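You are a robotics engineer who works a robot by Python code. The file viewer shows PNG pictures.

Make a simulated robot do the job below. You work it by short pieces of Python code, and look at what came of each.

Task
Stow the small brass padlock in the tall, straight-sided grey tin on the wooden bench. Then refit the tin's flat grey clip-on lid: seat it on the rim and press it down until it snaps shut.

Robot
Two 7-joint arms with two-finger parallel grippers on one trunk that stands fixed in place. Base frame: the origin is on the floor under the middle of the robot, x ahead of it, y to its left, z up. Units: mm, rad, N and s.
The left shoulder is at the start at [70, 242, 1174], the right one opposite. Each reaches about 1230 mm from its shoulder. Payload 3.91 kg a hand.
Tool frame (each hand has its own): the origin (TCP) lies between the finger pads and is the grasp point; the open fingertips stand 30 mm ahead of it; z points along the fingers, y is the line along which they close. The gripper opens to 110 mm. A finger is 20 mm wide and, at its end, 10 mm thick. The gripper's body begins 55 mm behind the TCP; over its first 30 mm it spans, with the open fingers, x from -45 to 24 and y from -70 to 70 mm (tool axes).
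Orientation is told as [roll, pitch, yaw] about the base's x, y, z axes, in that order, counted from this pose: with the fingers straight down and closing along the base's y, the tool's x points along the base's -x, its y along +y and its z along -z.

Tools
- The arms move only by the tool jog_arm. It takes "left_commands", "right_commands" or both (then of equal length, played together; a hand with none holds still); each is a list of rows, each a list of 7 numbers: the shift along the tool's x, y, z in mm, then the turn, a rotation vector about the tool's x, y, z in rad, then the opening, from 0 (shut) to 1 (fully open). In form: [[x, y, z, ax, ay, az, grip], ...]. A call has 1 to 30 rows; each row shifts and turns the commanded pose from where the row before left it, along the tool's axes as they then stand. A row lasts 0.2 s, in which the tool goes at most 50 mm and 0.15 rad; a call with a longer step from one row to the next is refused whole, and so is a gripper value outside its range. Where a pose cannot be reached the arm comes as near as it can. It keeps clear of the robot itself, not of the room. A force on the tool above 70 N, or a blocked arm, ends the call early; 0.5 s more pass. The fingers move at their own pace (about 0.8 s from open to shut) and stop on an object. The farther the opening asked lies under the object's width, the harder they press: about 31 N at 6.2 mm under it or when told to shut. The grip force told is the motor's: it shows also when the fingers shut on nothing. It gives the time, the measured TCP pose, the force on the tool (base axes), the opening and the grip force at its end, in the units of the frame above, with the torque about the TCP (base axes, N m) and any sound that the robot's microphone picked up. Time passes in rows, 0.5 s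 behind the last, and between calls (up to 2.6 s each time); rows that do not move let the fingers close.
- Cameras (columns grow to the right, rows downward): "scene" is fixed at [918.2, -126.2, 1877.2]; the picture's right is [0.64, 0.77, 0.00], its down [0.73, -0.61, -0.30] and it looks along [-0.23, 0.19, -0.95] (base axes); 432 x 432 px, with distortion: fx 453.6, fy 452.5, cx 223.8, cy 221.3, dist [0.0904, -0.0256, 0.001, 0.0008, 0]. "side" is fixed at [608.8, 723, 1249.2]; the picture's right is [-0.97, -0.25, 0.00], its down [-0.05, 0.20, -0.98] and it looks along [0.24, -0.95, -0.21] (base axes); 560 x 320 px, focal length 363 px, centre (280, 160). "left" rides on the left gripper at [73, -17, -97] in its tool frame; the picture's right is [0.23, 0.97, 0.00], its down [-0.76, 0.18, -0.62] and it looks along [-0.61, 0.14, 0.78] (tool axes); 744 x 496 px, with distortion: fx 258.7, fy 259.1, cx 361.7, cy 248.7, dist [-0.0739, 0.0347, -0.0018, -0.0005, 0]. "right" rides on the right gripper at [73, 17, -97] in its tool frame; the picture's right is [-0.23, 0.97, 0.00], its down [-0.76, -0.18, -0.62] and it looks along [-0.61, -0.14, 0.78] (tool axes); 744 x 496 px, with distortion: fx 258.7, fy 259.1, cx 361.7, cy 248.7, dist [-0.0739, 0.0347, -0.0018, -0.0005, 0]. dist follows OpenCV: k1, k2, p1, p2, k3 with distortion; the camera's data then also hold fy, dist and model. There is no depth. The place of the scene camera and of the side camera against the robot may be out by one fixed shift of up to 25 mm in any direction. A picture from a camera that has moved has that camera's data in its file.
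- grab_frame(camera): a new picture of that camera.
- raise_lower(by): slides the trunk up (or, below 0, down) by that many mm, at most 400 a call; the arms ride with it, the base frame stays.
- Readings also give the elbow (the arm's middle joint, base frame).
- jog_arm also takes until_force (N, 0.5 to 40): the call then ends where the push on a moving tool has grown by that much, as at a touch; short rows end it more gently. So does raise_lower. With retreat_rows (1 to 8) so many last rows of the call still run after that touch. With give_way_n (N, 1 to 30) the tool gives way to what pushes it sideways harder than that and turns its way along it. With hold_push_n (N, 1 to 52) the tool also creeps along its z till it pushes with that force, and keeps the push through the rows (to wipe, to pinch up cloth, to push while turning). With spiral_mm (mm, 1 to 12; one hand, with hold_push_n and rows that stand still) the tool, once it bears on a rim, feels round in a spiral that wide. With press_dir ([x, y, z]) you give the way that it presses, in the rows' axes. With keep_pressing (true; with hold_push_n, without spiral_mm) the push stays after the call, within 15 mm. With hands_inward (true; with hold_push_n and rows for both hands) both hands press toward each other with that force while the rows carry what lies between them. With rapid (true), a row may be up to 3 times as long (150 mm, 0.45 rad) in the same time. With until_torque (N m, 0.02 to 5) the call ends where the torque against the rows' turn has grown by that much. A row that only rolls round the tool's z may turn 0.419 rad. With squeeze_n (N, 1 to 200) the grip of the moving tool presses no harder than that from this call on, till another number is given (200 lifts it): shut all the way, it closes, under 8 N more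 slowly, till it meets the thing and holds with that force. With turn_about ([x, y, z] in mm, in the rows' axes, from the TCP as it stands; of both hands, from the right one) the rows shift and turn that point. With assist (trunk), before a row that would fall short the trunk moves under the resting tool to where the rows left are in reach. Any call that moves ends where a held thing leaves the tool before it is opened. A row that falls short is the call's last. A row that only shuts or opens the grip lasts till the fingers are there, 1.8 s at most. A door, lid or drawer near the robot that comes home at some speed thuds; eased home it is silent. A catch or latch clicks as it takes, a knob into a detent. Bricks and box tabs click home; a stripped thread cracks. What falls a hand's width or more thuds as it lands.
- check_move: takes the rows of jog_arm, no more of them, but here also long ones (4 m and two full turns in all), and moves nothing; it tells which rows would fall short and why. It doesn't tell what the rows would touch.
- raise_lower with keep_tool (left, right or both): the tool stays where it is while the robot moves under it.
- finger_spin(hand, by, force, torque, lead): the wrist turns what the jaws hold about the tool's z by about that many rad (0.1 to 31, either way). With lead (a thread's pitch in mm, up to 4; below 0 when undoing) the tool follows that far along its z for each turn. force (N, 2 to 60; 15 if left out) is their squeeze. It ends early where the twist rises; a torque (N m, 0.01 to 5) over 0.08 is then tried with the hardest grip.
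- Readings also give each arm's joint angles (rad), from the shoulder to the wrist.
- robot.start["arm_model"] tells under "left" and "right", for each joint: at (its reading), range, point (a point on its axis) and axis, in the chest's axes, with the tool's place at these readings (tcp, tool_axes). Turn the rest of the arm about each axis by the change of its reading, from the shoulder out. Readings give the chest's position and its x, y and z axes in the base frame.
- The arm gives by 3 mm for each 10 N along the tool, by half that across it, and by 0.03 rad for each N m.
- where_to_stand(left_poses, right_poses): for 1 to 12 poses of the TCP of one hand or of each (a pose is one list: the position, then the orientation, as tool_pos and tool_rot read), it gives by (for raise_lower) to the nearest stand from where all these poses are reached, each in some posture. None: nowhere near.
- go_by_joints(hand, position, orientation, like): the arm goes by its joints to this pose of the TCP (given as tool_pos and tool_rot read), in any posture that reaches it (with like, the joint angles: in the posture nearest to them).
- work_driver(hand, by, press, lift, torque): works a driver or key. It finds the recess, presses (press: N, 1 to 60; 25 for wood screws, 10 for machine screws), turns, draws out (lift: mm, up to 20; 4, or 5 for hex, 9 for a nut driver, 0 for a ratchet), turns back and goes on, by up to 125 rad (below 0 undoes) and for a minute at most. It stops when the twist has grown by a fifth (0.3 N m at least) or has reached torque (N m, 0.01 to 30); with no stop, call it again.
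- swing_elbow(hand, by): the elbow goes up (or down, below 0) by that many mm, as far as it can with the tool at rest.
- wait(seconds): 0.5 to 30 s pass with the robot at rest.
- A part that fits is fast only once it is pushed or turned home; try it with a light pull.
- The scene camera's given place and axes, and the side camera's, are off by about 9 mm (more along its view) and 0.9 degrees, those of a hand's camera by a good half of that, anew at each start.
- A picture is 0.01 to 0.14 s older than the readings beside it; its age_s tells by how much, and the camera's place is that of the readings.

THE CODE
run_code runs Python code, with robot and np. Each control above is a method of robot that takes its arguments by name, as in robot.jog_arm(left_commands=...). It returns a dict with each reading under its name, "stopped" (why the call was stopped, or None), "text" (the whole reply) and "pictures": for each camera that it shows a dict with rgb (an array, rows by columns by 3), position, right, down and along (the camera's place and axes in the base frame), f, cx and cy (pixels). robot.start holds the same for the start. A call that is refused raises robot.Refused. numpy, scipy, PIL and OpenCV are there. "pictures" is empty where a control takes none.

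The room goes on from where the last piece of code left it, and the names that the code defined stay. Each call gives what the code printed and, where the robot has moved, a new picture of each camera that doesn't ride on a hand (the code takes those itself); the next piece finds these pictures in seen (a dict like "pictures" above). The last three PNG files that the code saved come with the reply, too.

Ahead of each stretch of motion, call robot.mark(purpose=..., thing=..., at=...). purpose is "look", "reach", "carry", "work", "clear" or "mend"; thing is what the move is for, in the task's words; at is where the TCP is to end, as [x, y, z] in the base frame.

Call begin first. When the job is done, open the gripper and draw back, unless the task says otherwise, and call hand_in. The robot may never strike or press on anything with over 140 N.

Request:
begin()

```text
The code runs in /workdir/runs/start0.
t: 0.0
left_tool_pos: [589.1, 252.9, 1265.5]
left_tool_rot: [0.0, 0.003, 0.0]
left_contact_force: [0.5, -0.9, -0.1]
left_torque: [-0.04, -0.02, 0.01]
left_grip_width: 110.2
left_finger_force: 0.1
left_joint angles: [1.702, 0.955, -1.105, 2.101, 1.946, -2.011, 1.25]
left_elbow: [403.3, 667.1, 1233.4]
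right_tool_pos: [794.8, -279.9, 1324.3]
right_tool_rot: [0.0, 0.001, 0.0]
right_contact_force: [0.2, 0.3, 0.4]
right_torque: [0.03, -0.02, 0.01]
right_grip_width: 110.0
right_finger_force: 0.0
right_joint angles: [1.857, 0.775, -1.319, 1.559, -1.358, 2.014, -2.285]
right_elbow: [464.7, -593.6, 1299.2]
trunk travel left (down, up): [-619.0, 321.0]
chest position: [11.1, -0.6, 1173.0]
chest axes: [[1.0, 0.0, -0.0094], [0.0, 1.0, -0.0003], [0.0094, 0.0003, 1.0]]
at 0 s; pictures: scene, side
```

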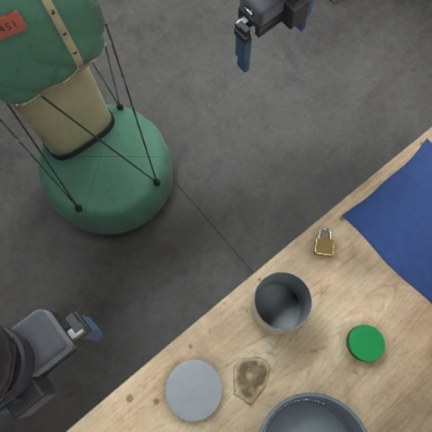

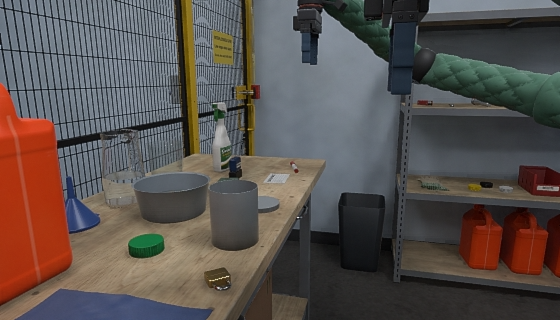

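```python
import cv2, json
from PIL import Image
print(robot.start.keys())
for k,v in robot.start['pictures'].items():
    print(k,{a:b for a,b in v.items() if a!='rgb'})
print(robot.start['arm_model'])
P=robot.start['pictures']
def save(img,name,s=1,box=None):
    if box is not None: img=img[box[1]:box[3],box[0]:box[2]]
    im=cv2.resize(np.ascontiguousarray(img),None,fx=s,fy=s,interpolation=cv2.INTER_CUBIC)
    Image.fromarray(im).save(name)
L0=robot.grab_frame(camera='left')['pictures']['left']; R0=robot.grab_frame(camera='right')['pictures']['right']
print({a:b for a,b in L0.items() if a!='rgb'})
save(P['scene']['rgb'],'scene.png',4,(150,200,432,432))
save(P['side']['rgb'],'side.png',5,(110,150,330,310))
save(np.vstack([L0['rgb'],R0['rgb']]),'hands.png',1.5)
```

```text
dict_keys(['stopped', 'text', 't', 'left_tool_pos', 'left_tool_rot', 'left_contact_force', 'left_torque', 'left_grip_width', 'left_finger_force', 'left_joint angles', 'left_elbow', 'right_tool_pos', 'right_tool_rot', 'right_contact_force', 'right_torque', 'right_grip_width', 'right_finger_force', 'right_joint angles', 'right_elbow', 'trunk travel left (down, up)', 'chest position', 'chest axes', 'pictures', 'arm_model'])
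scene {'position': array([ 918.2, -126.2, 1877.2]), 'right': array([0.6391, 0.7692, 0.    ]), 'down': array([ 0.7336, -0.6095, -0.3005]), 'along': array([-0.2311,  0.192 , -0.9538]), 'f': 453.6, 'cx': 223.8, 'cy': 221.3, 'fy': 452.5, 'dist': array([ 0.0904, -0.0256,  0.001 ,  0.0008,  0.    ]), 'model': 'radial', 'age_s': 0.114}
right {'position': array([ 721. , -262.9, 1421.5]), 'right': array([ 2.285e-01,  9.736e-01, -8.000e-04]), 'down': array([ 0.7622, -0.1784,  0.6223]), 'along': array([ 0.6057, -0.1428, -0.7828]), 'f': 258.7, 'cx': 361.7, 'cy': 248.7, 'fy': 259.1, 'dist': array([-0.0739,  0.0347, -0.0018, -0.0005,  0.    ]), 'model': 'radial', 'age_s': 0.032}
left {'position': array([ 516.1,  234.6, 1362.3]), 'right': array([-2.273e-01,  9.739e-01,  5.000e-04]), 'down': array([0.7622, 0.1776, 0.6225]), 'along': array([ 0.6061,  0.1419, -0.7827]), 'f': 258.7, 'cx': 361.7, 'cy': 248.7, 'fy': 259.1, 'dist': array([-0.0739,  0.0347, -0.0018, -0.0005,  0.    ]), 'model': 'radial', 'age_s': 0.026}
side {'position': array([ 608.8,  723. , 1249.2]), 'right': array([-0.969 , -0.2471,  0.    ]), 'down': array([-0.0517,  0.2028, -0.9779]), 'along': array([ 0.2417, -0.9475, -0.2093]), 'f': 362.9, 'cx': 280.0, 'cy': 160.0, 'age_s': 0.098}
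{'left': {'at': [1.70187, 0.954, -1.10462, 2.10173, 1.94657, -2.01044, 1.25], 'range': [[-1.15192, 2.96706], [-0.40143, 2.56563], [-2.56563, 2.56563], [0.03491, 2.51327], [-2.86234, 2.86234], [-2.00713, 2.00713], [-3.00197, 3.00197]], 'point': [[59.0, 155.6, 1.3], [59.0, 242.2, 1.4], [151.9, 374.5, 14.6], [393.1, 664.2, 65.6], [468.2, 543.4, 147.2], [562.6, 251.9, 293.4], [563.6, 251.9, 238.4]], 'axis': [[0.0, -1.0, -0.0003], [-0.1401, -0.0003, 0.9901], [-0.5727, -0.8158, -0.0812], [0.4881, -0.2597, -0.8332], [-0.278, 0.8587, -0.4305], [-0.9487, -0.3156, -0.0169], [-0.0177, -0.0002, 0.9998]], 'slides': [False, False, False, False, False, False, False], 'tcp': [566.0, 251.9, 103.4], 'tool_axes': [[-0.9998, -0.0003, -0.0177], [-0.0004, 1.0, 0.0002], [0.0177, 0.0002, -0.9998]]}, 'right': {'at': [1.85703, 0.77545, -1.3186, 1.5591, -1.35822, 2.01341, -2.28411], 'range': [[-1.15192, 2.96706], [-0.40143, 2.56563], [-2.56563, 2.56563], [0.03491, 2.51327], [-2.86234, 2.86234], [-2.00713, 2.00713], [-3.00197, 3.00197]], 'point': [[59.0, -156.2, 1.3], [59.0, -242.8, 1.2], [169.8, -356.4, 35.0], [449.7, -595.8, 129.9], [568.1, -512.9, 207.5], [766.2, -281.0, 356.5], [767.2, -281.0, 301.5]], 'axis': [[0.0, -1.0, -0.0003], [0.2914, 0.0003, -0.9566], [0.6831, -0.7001, 0.2079], [-0.4493, -0.1784, 0.8754], [0.5837, 0.6831, 0.4389], [-0.7559, 0.6546, -0.0136], [0.018, 0.0, -0.9998]], 'slides': [False, False, False, False, False, False, False], 'tcp': [769.6, -281.0, 166.5], 'tool_axes': [[-0.9998, 0.0003, -0.018], [0.0003, 1.0, 0.0], [0.018, 0.0, -0.9998]]}}
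{'position': array([ 516.1,  234.6, 1362.3]), 'right': array([-2.273e-01,  9.739e-01,  5.000e-04]), 'down': array([0.7622, 0.1776, 0.6225]), 'along': array([ 0.6061,  0.1419, -0.7827]), 'f': 258.7, 'cx': 361.7, 'cy': 248.7, 'fy': 259.1, 'dist': array([-0.0739,  0.0347, -0.0018, -0.0005,  0.    ]), 'model': 'radial', 'age_s': 0.026}
at 0 s; pictures: scene.png, side.png, hands.png
```

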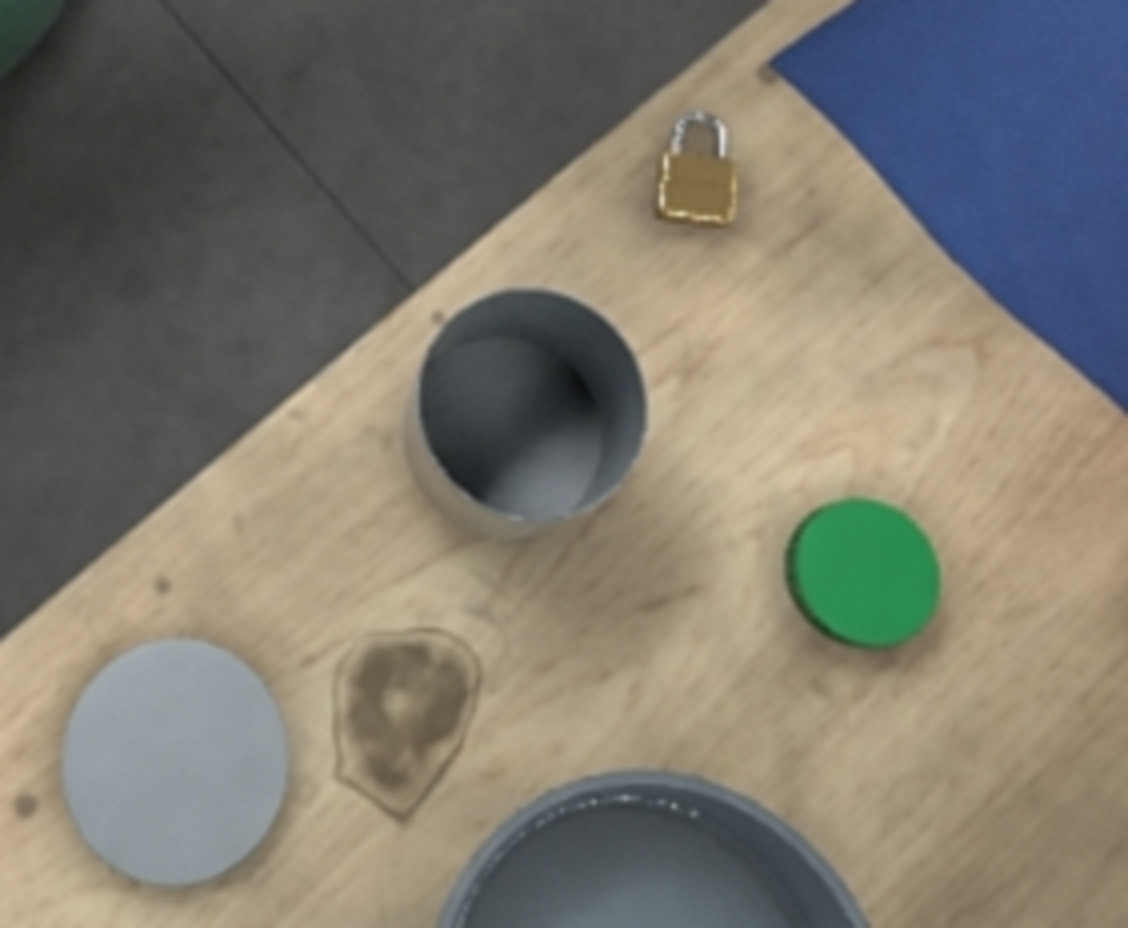

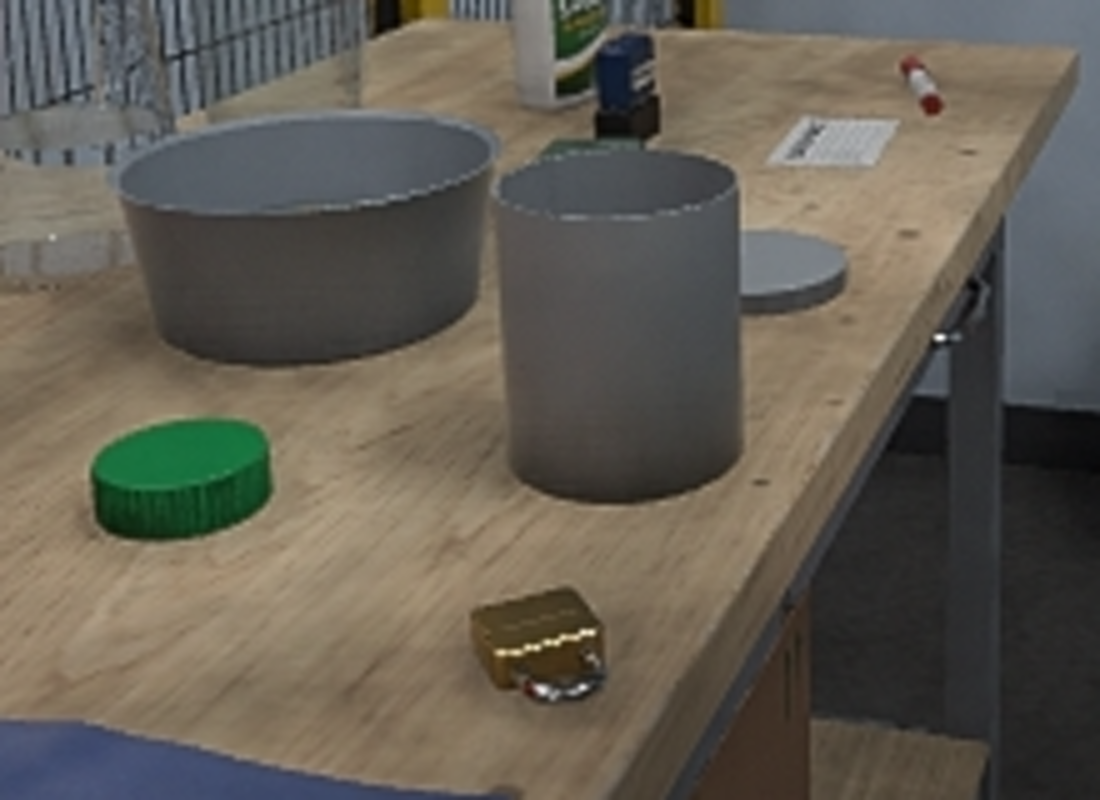

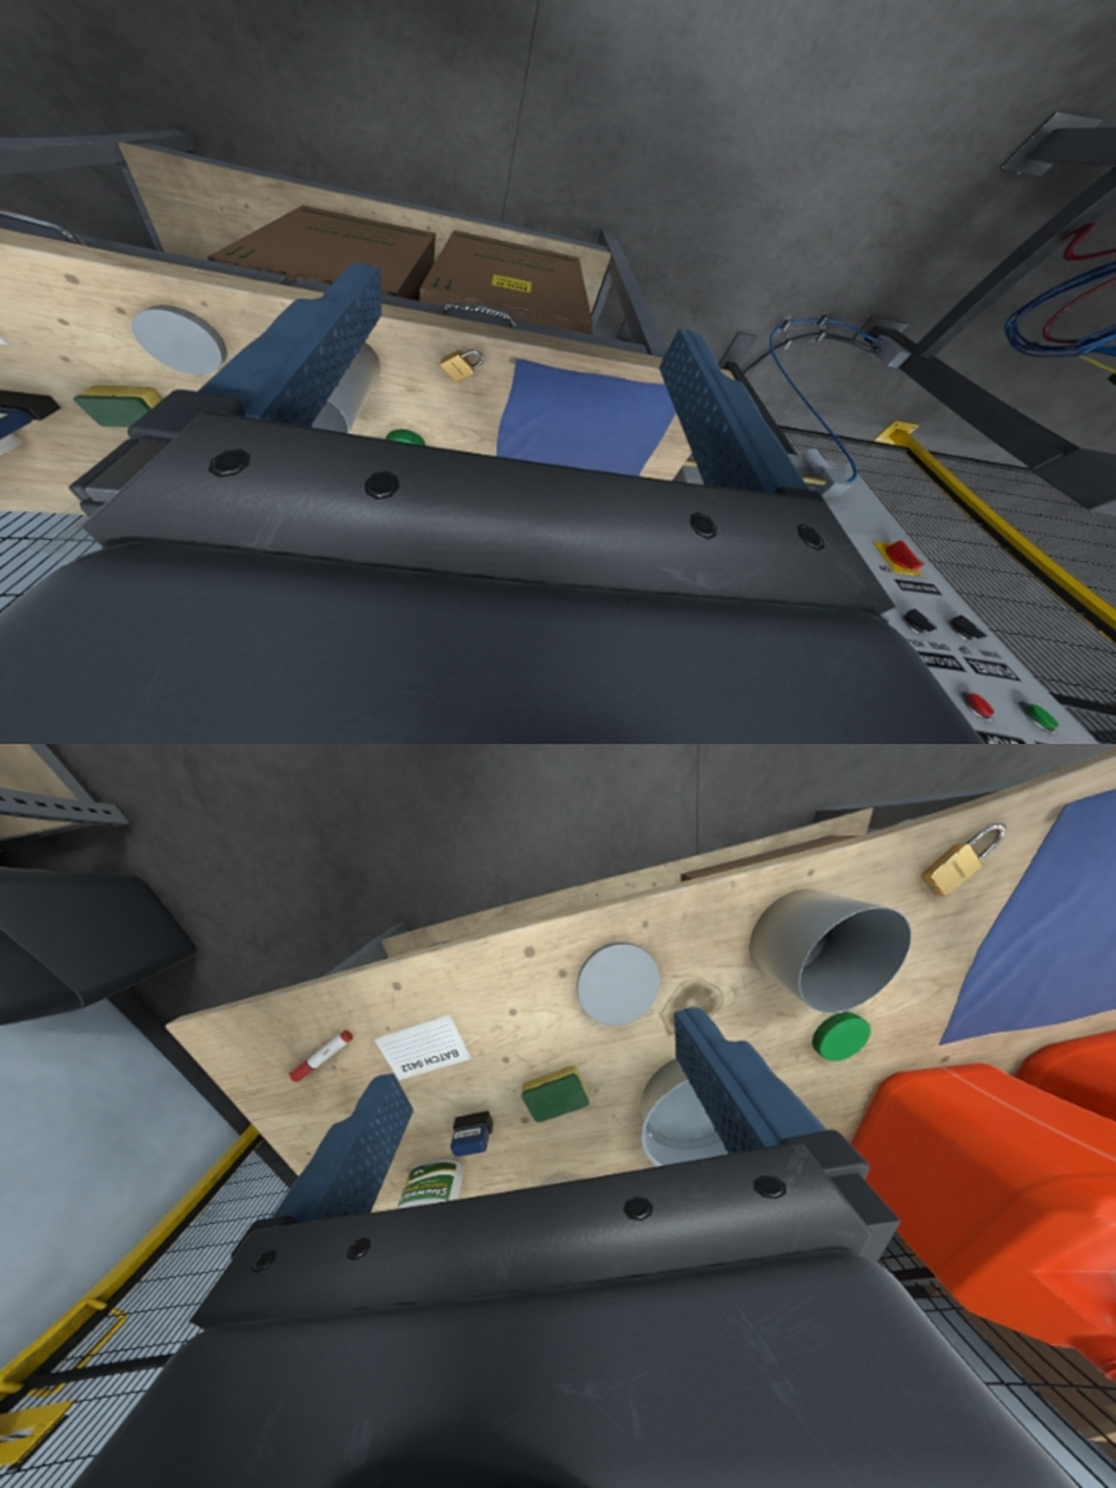

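```python
from scipy.spatial.transform import Rotation as Rot
from scipy.optimize import least_squares
def grab(cam,n=4):
    fs=[robot.grab_frame(camera=cam)['pictures'][cam] for _ in range(n)]
    c=dict(fs[-1]); c['rgb']=np.mean([f['rgb'].astype(float) for f in fs],0).round().astype(np.uint8)
    return c
def K(c): return np.array([[c['f'],0,c['cx']],[0,c.get('fy',c['f']),c['cy']],[0,0,1.]])
def Rc(c): return np.array([c['right'],c['down'],c['along']]).T
def dist(c): return np.array(c.get('dist',np.zeros(5)),float)
def ray(c,uv):
    p=cv2.undistortPointsIter(np.array(uv,float).reshape(-1,1,2),K(c),dist(c),None,None,(3,50,1e-9)).reshape(-1,2)
    d=np.c_[p,np.ones(len(p))]@Rc(c).T
    return (d/np.linalg.norm(d,axis=1)[:,None]).squeeze()
def proj(c,X):
    X=np.atleast_2d(X); Y=(X-c['position'])@Rc(c)
    return cv2.projectPoints(Y.reshape(-1,1,3),np.zeros(3),np.zeros(3),K(c),dist(c))[0].reshape(-1,2).squeeze()
def onz(c,uv,z):
    d=ray(c,uv); t=(z-c['position'][2])/d[...,2]
    return c['position']+d*np.asarray(t)[...,None]
def tri(obs):
    A=np.zeros((3,3));b=np.zeros(3)
    for c,uv in obs:
        d=ray(c,uv);M=np.eye(3)-np.outer(d,d);A+=M;b+=M@c['position']
    X=np.linalg.solve(A,b)
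    return X.round(1),[(proj(c,X)-uv).round(1) for c,uv in obs]
S0=grab('scene');D0=grab('side');L0=grab('left');R0=grab('right')
sc=lambda x,y:((x+.5)/4-.5+150,(y+.5)/4-.5+200)
sd=lambda x,y:((x+.5)/5-.5+110,(y+.5)/5-.5+150)
lh=lambda x,y:(x/1.5,y/1.5); rh=lambda x,y:(x/1.5,y/1.5-496)
print('lid',tri([(S0,sc(176,762)),(D0,sd(768,262)),(L0,lh(178,342)),(R0,rh(618,985))]))
print('lock',tri([(S0,sc(698,187)),(D0,sd(536,621)),(L0,lh(457,367)),(R0,rh(955,870))]))
print('green',tri([(S0,sc(866,572)),(D0,sd(181,452)),(R0,rh(843,1038))]))
print('tin',tri([(S0,sc(533,404)),(D0,sd(617,184)),(R0,rh(853,957))]))
save(R0['rgb'],'r.png',4,(370,30,700,220))
save(L0['rgb'],'l.png',4,(70,180,380,320))
```

```text
lid (array([ 911.2, -203.7,  922.6]), [array([-2.6, -0.8]), array([-6. , -0.8]), array([-3.8, -3.9]), array([ 2. , -2.8])])
lock (array([869.7, 188.5, 919.3]), [array([-2.7,  2.9]), array([-5.4,  0.3]), array([-1.3, -2.7]), array([10.8, -5.2])])
green (array([1061.5,  110.6,  926.8]), [array([-5.1,  1.9]), array([-3.5,  0.4]), array([ 3.8, -0.9])])
tin (array([ 897.4,   22.4, 1028.7]), [array([-4.4,  1.2]), array([-2.6,  0.9]), array([ 5. , -1.1])])
at 0 s; pictures: r.png, l.png
```

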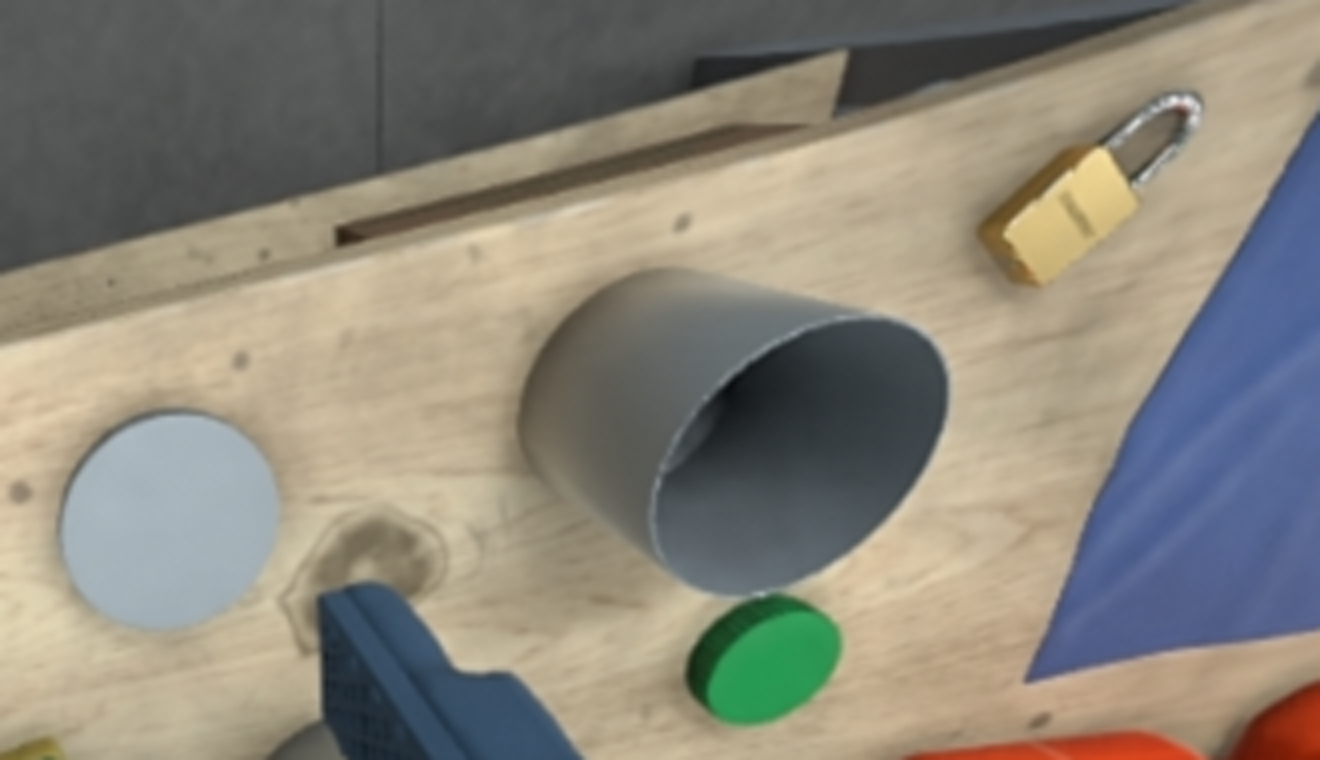

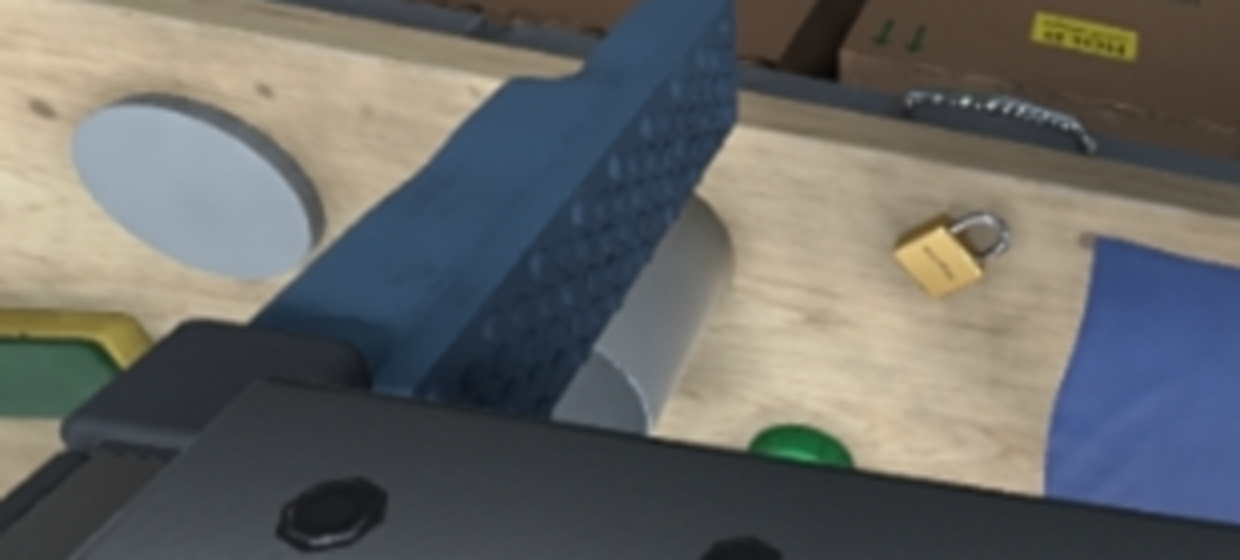

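```python
from scipy.ndimage import map_coordinates
def fitcirc(XY):
    A=np.c_[2*XY,np.ones(len(XY))]; s=np.linalg.lstsq(A,(XY**2).sum(1),rcond=None)[0]
    r=np.sqrt(s[2]+s[0]**2+s[1]**2); return s[:2],r,np.std(np.linalg.norm(XY-s[:2],axis=1)-r)
def Z(s,x0,y0): return lambda pts: (np.array(pts,float)+.5)/s-.5+[x0,y0]
zs=Z(4,150,200); zr=Z(4,370,30); zl=Z(4,70,180); zd=Z(5,110,150)
for z in (910,922,935):
    print(z,fitcirc(onz(S0,zs([(63,760),(178,638),(288,762),(172,886)]),z)[:,:2]),fitcirc(onz(R0,zr([(62,535),(180,412),(279,510),(160,630)]),z)[:,:2]),fitcirc(onz(L0,zl([(72,148),(137,104),(313,234),(250,280)]),z)[:,:2]))
for z in (1020,1030,1040):
    print(z,fitcirc(onz(S0,zs([(419,400),(530,288),(648,410),(535,521)]),z)[:,:2]),fitcirc(onz(R0,zr([(651,520),(865,315),(949,395),(740,596)]),z)[:,:2]))
save(D0['rgb'],'side.png',10,(190,165,300,260))
save(S0['rgb'],'scene.png',3)
save(D0['rgb'],'side2.png',3)
```

```text
910 (array([ 914.26880803, -200.95356679]), np.float64(56.02284344573817), np.float64(0.398448666318459)) (array([ 922.74425921, -206.53241396]), np.float64(54.932759656770926), np.float64(0.5910667606158451)) (array([ 934.54438909, -211.59185287]), np.float64(57.06515129337074), np.float64(0.4806144278522372))
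922 (array([ 914.31758213, -200.02610318]), np.float64(55.32777094641717), np.float64(0.3935051344782735)) (array([ 918.01125606, -207.85482067]), np.float64(53.644014562187756), np.float64(0.5772000917450919)) (array([ 923.44261445, -199.7539085 ]), np.float64(55.55115214341814), np.float64(0.4678632159702609))
935 (array([ 914.37042073, -199.02135094]), np.float64(54.5747757388155), np.float64(0.38814964165139815)) (array([ 912.88383598, -209.28742794]), np.float64(52.24787404305376), np.float64(0.5621778671350919)) (array([ 911.41569193, -186.92946878]), np.float64(53.91098639763901), np.float64(0.45404940309813957))
1020 (array([900.21226551,  32.40155705]), np.float64(53.59598233660663), np.float64(0.32393029152441605)) (array([908.36395678,  21.87384132]), np.float64(52.291028034497366), np.float64(0.09919758256985428))
1030 (array([900.42210842,  30.5513289 ]), np.float64(52.97073755899726), np.float64(0.3201513567189345)) (array([903.69735761,  14.78109309]), np.float64(50.988636302627874), np.float64(0.0967269080352817))
1040 (array([900.63195133,  28.70110075]), np.float64(52.34549278138271), np.float64(0.31637242191342063)) (array([899.03075844,   7.68834487]), np.float64(49.68624457077062), np.float64(0.09425623350094696))
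at 0 s; pictures: side.png, scene.png, side2.png
```

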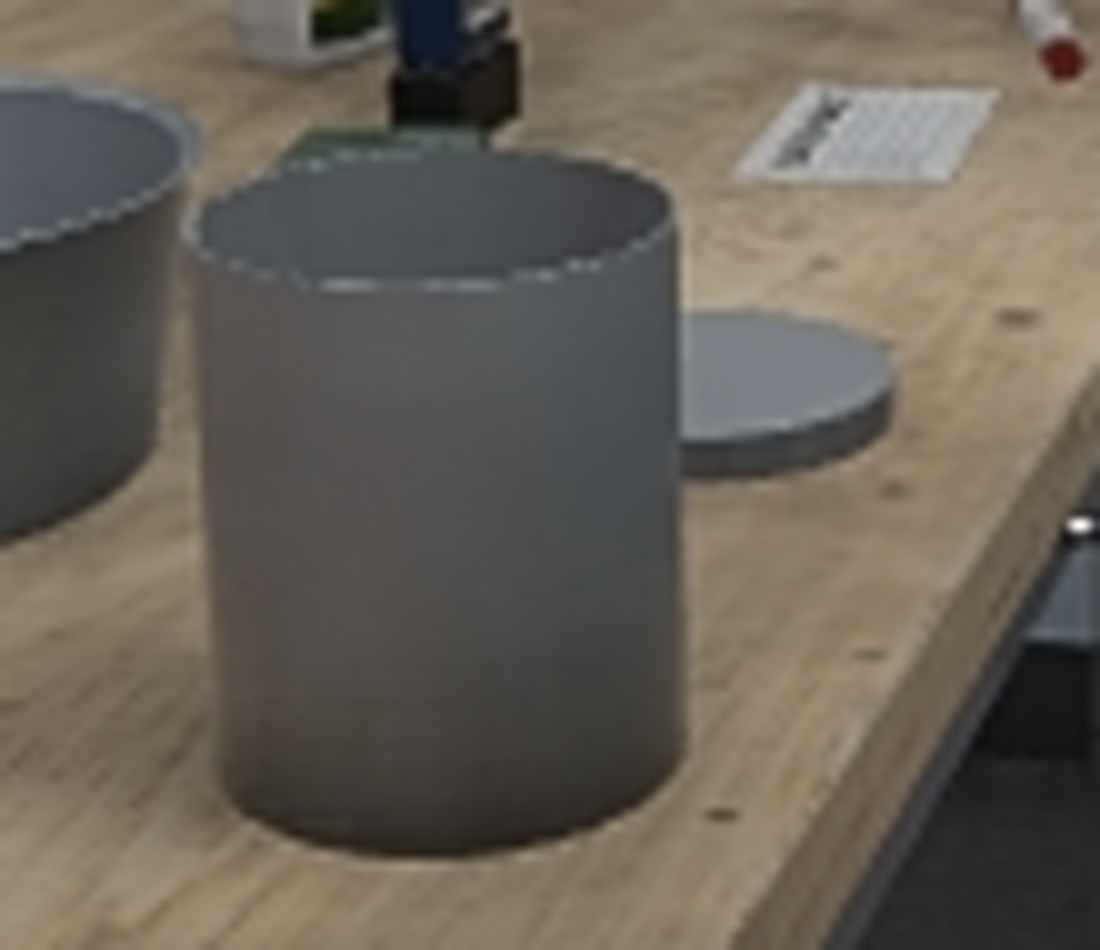

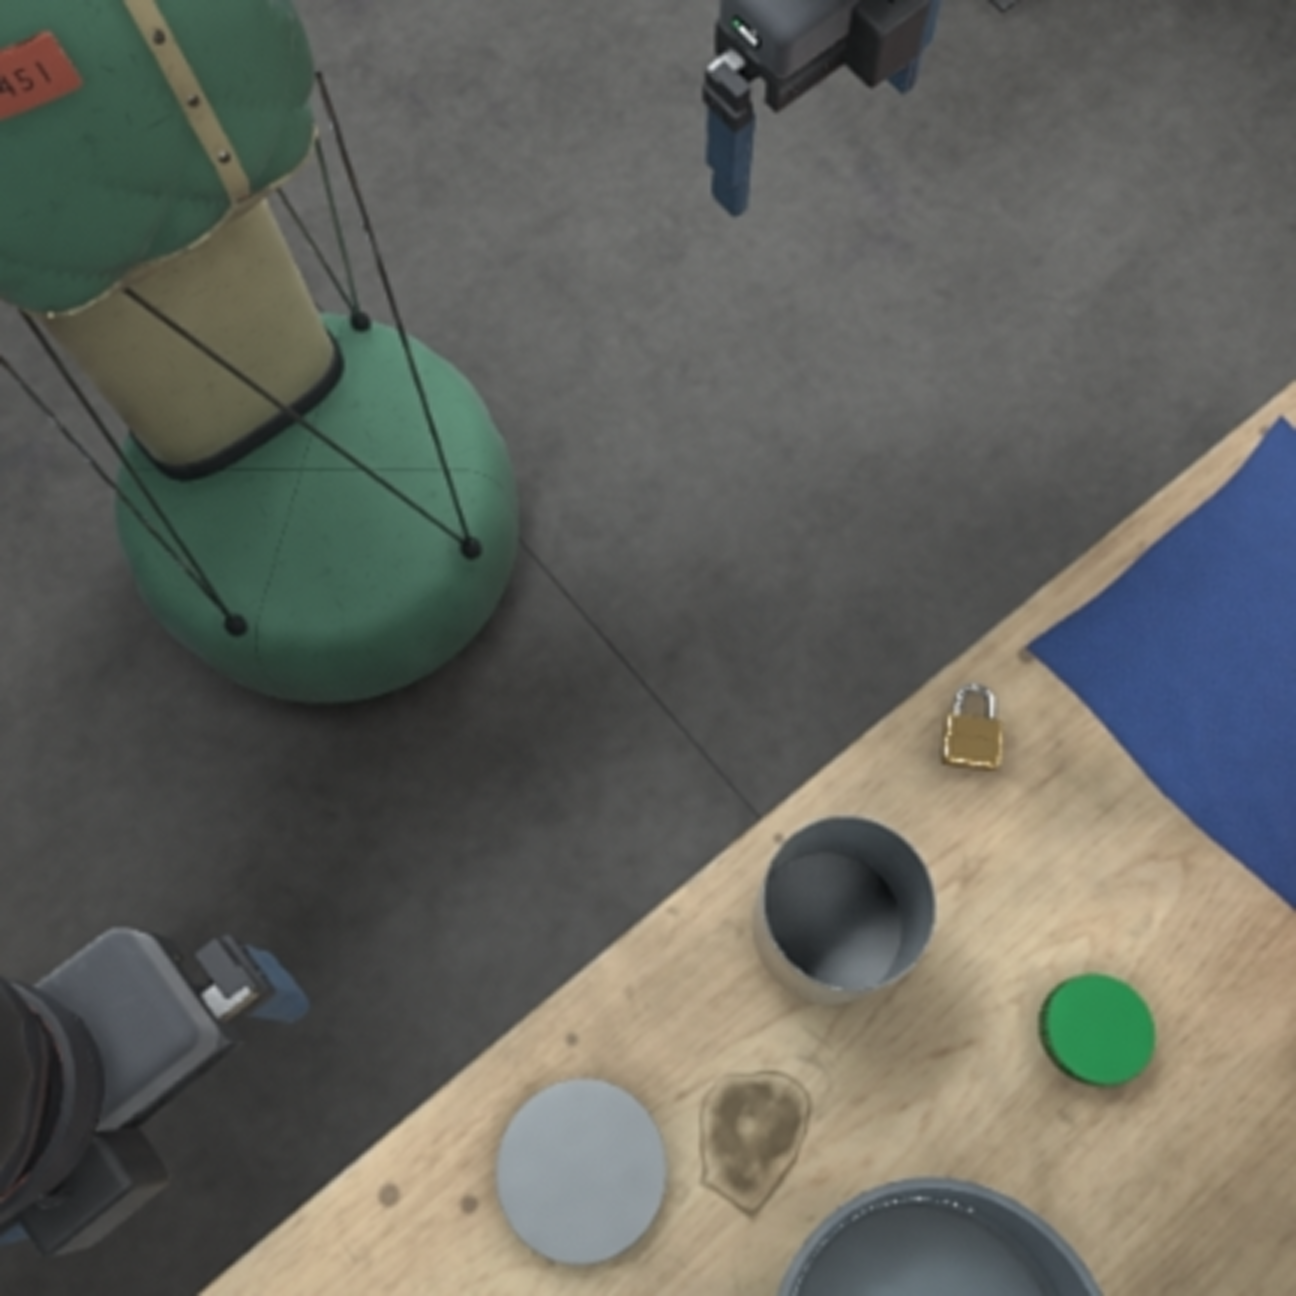

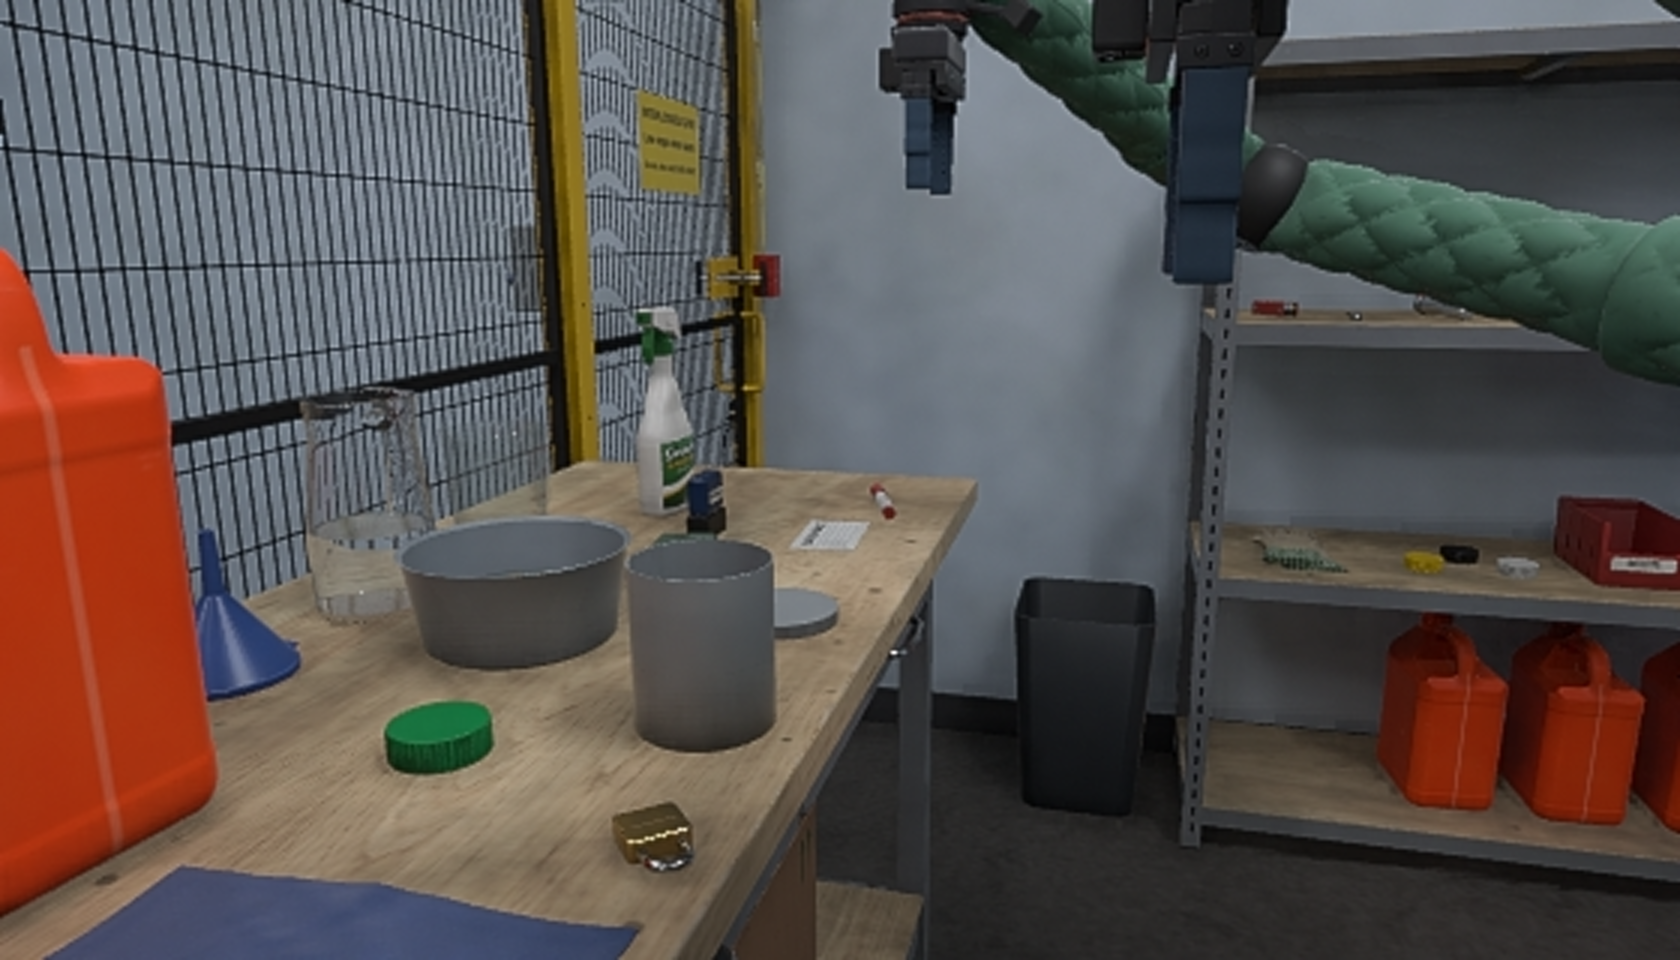

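```python
def gam(img,g=0.6): return (255*(img/255.)**g).astype(np.uint8)
def tile(img,cx,cy,h,s,g=1.0,marks=()):
    x0,y0=int(round(cx))-h,int(round(cy))-h
    pad=cv2.copyMakeBorder(img,200,200,200,200,cv2.BORDER_CONSTANT)
    t=cv2.resize(gam(pad[y0+200:y0+200+2*h,x0+200:x0+200+2*h],g),None,fx=s,fy=s,interpolation=cv2.INTER_CUBIC)
    for v in range((x0+9)//10*10,x0+2*h,10):
        X=int((v-x0+.5)*s);cv2.line(t,(X,0),(X,8),(255,255,0),1);cv2.putText(t,str(v),(X-12,20),0,0.38,(255,255,0),1)
    for v in range((y0+9)//10*10,y0+2*h,10):
        Y=int((v-y0+.5)*s);cv2.line(t,(0,Y),(8,Y),(255,255,0),1);cv2.putText(t,str(v),(10,Y+4),0,0.38,(255,255,0),1)
    for m in marks:
        cv2.circle(t,(int((m[0]-x0+.5)*s),int((m[1]-y0+.5)*s)),2,(255,0,0),-1)
    return t
R00=np.diag([-1.,1,-1])
def Rt(rpy): return Rot.from_euler('xyz',rpy).as_matrix()@R00
def pose(r,h): return np.array(r[h+'_tool_pos'],float),Rt(r[h+'_tool_rot'])
tips=np.array([[x,y,30.] for y in(-55,55,-65,65) for x in(10,-10)])
pl,Rl=pose(robot.start,'left');pr,Rr=pose(robot.start,'right')
TL=pl+tips@Rl.T;TR=pr+tips@Rr.T
ml=proj(L0,TL);mr=proj(R0,TR);print(ml.round(1),mr.round(1))
Image.fromarray(np.vstack([np.hstack([tile(L0['rgb'],245,195,35,9,.7,ml),tile(L0['rgb'],455,238,35,9,.7,ml)]),np.hstack([tile(R0['rgb'],260,238,35,9,.7,mr),tile(R0['rgb'],465,195,35,9,.7,mr)])])).save('a.png')
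ms=proj(S0,np.r_[TL,TR]);md=proj(D0,np.r_[TL,TR]);print(ms.round(1),md.round(1))
Image.fromarray(np.vstack([np.hstack([tile(S0['rgb'],270,45,45,7,.7,ms),tile(S0['rgb'],85,335,45,7,.7,ms)]),np.hstack([tile(D0['rgb'],400,60,45,7,.7,md),tile(D0['rgb'],310,45,45,7,.7,md)])])).save('b.png')
```

```text
[[264.9 176.1]
 [264.7 209. ]
 [460.4 217.5]
 [445.9 244.2]
 [245.3 172.1]
 [246.8 205.6]
 [475.8 220.9]
 [460.4 247.1]] [[266.  218. ]
 [280.3 244.7]
 [460.9 176.8]
 [460.9 209.6]
 [250.6 221.4]
 [265.8 247.6]
 [480.3 172.9]
 [478.8 206.1]]
[[243.6  67.5]
 [251.5  75.6]
 [293.6  30.9]
 [301.7  38.6]
 [239.   70.9]
 [246.9  79. ]
 [298.1  27.6]
 [306.1  35.3]
 [ 14.3 395.4]
 [ 23.4 409.6]
 [ 93.5 332.2]
 [102.8 345.1]
 [  6.6 401.6]
 [ 15.7 415.9]
 [100.3 326.8]
 [109.6 339.6]] [[396.7  92.6]
 [381.5  92.6]
 [402.6  95.4]
 [383.3  95.3]
 [396.3  92.4]
 [381.3  92.4]
 [403.3  95.7]
 [383.5  95.6]
 [311.9  66.2]
 [304.9  66.2]
 [304.8  64.3]
 [297.2  64.5]
 [312.4  66.3]
 [305.6  66.4]
 [304.1  64.2]
 [296.4  64.3]]
at 0 s; pictures: a.png, b.png
```

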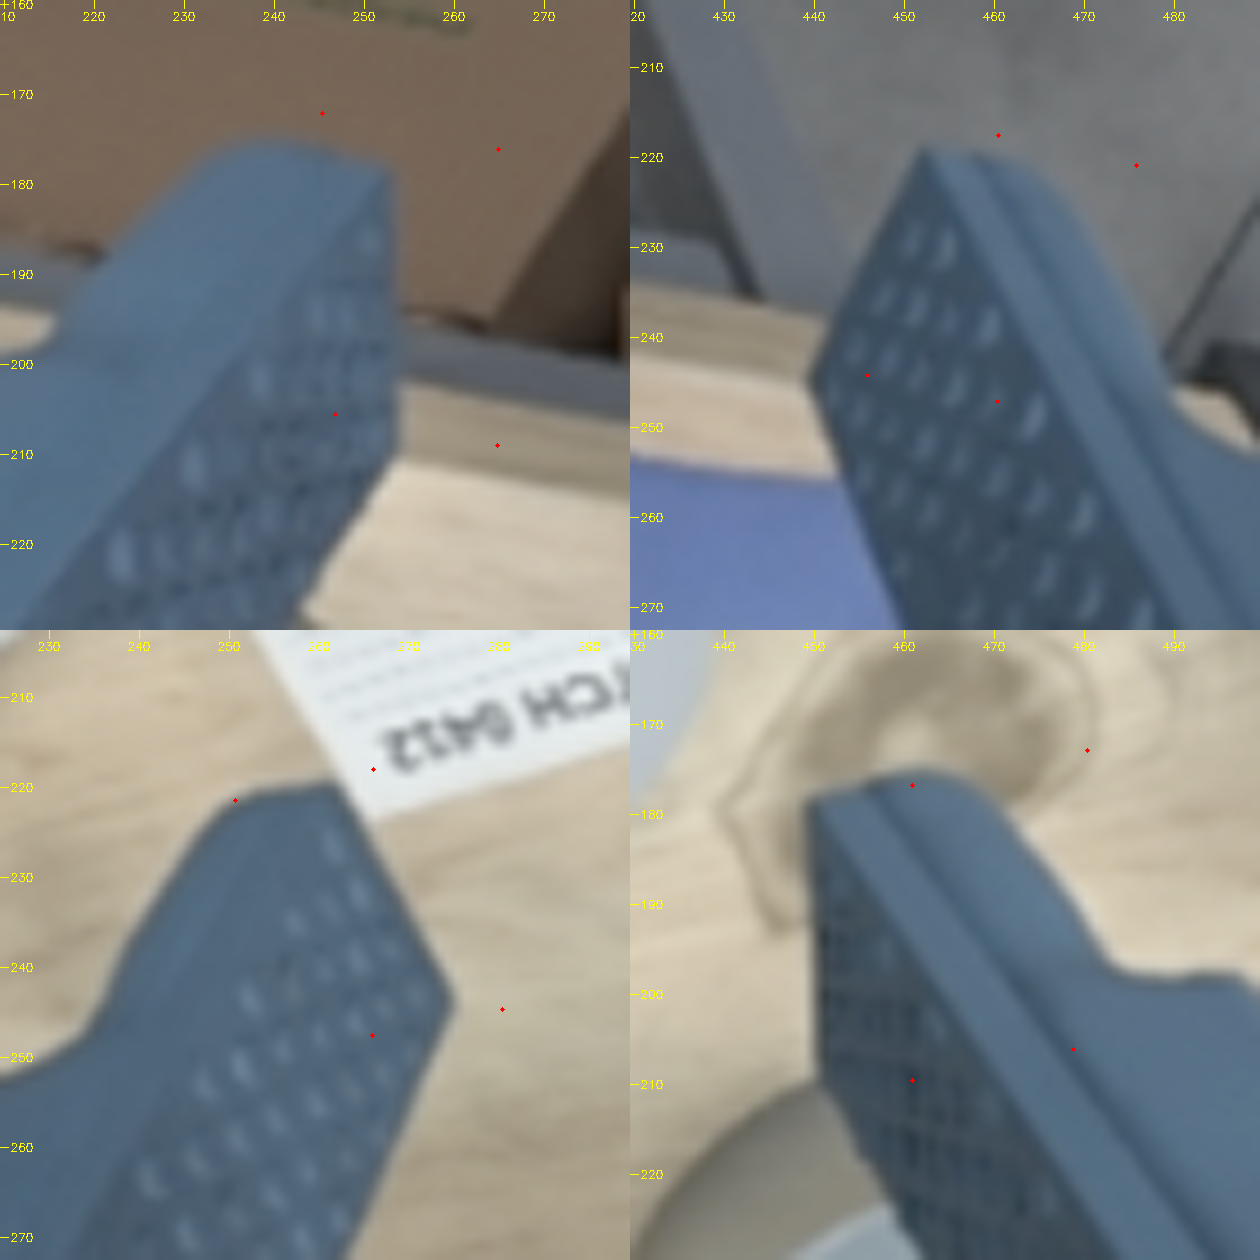

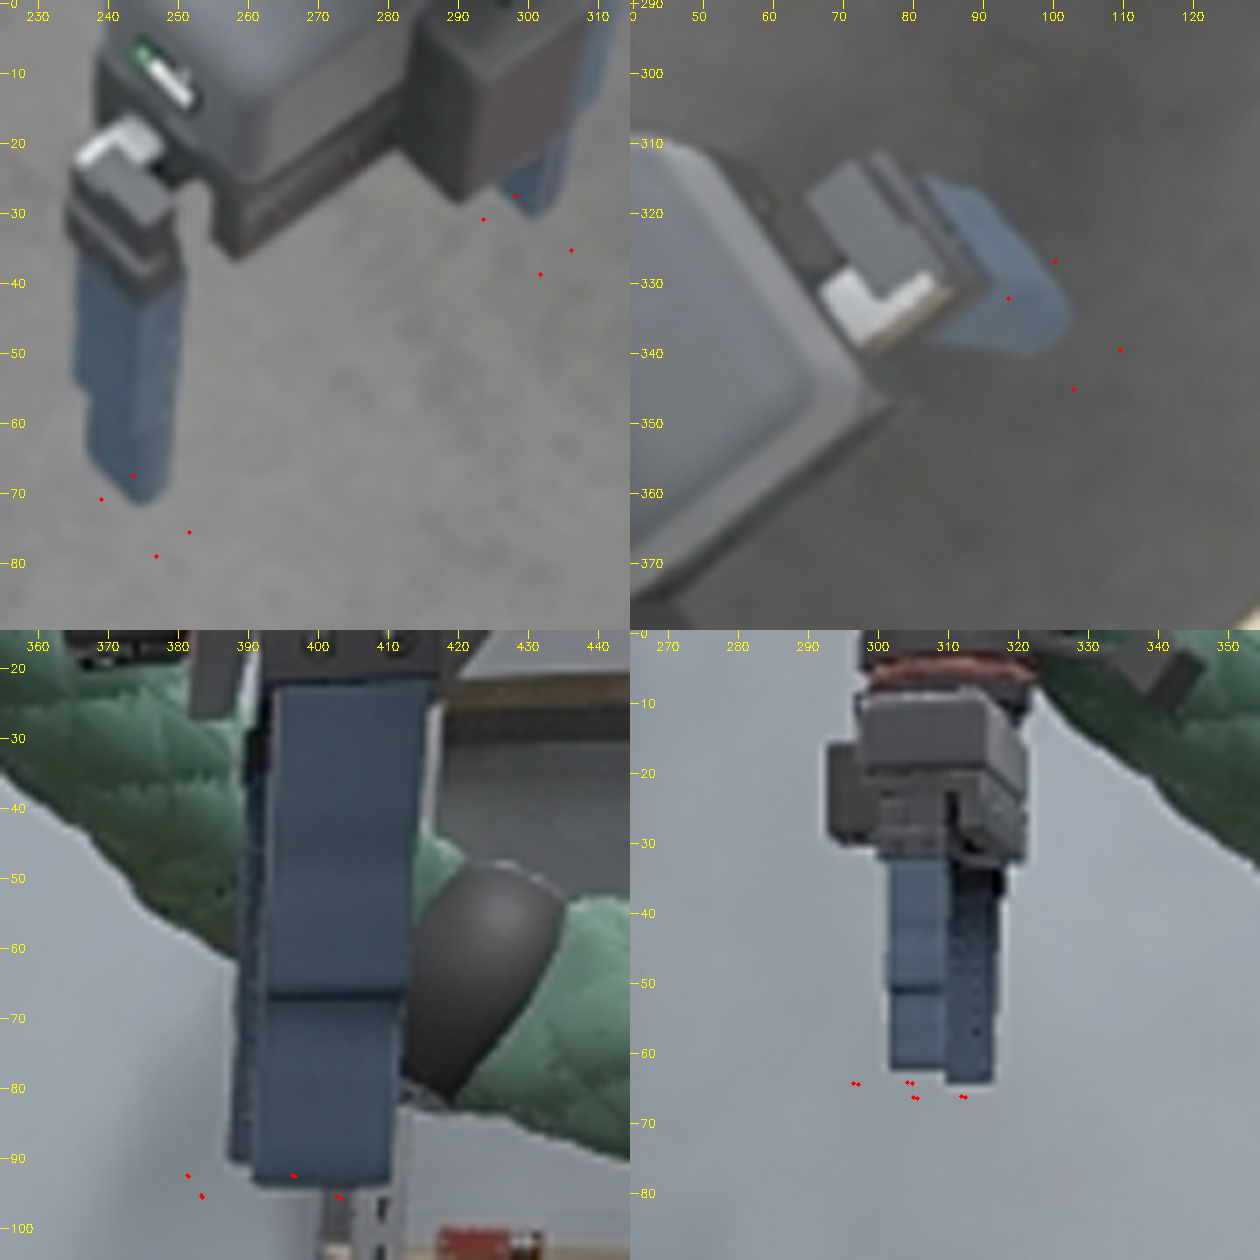

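```python
def ortho(c,z,x0,x1,y0,y1,res=1.0):
    # rows: x growing, cols: y growing
    xs=np.arange(x0,x1,res);ys=np.arange(y0,y1,res)
    G=np.stack(np.meshgrid(xs,ys,indexing='ij'),-1);G=np.concatenate([G,np.full(G.shape[:2]+(1,),z)],-1)
    uv=fproj(c,G.reshape(-1,3)).reshape(G.shape[0],G.shape[1],2).astype(np.float32)
    return cv2.remap(c['rgb'],uv[...,0],uv[...,1],cv2.INTER_CUBIC)
def fproj(c,X):
    Y=(np.atleast_2d(X)-c['position'])@Rc(c); zz=np.maximum(Y[:,2],1e-3); x=Y[:,0]/zz;y=Y[:,1]/zz
    k1,k2,p1,p2,k3=dist(c);r2=x*x+y*y;g=1+k1*r2+k2*r2*r2
    xd=x*g+2*p1*x*y+p2*(r2+2*x*x);yd=y*g+p1*(r2+2*y*y)+2*p2*x*y
    return np.clip(np.c_[c['f']*xd+c['cx'],c.get('fy',c['f'])*yd+c['cy']],-1e4,1e4)
Image.fromarray(np.vstack([ortho(c,912,790,1130,-850,550) for c in (S0,R0,L0,D0)])).save('a.png')
```

```text
at 0 s; pictures: a.png
```

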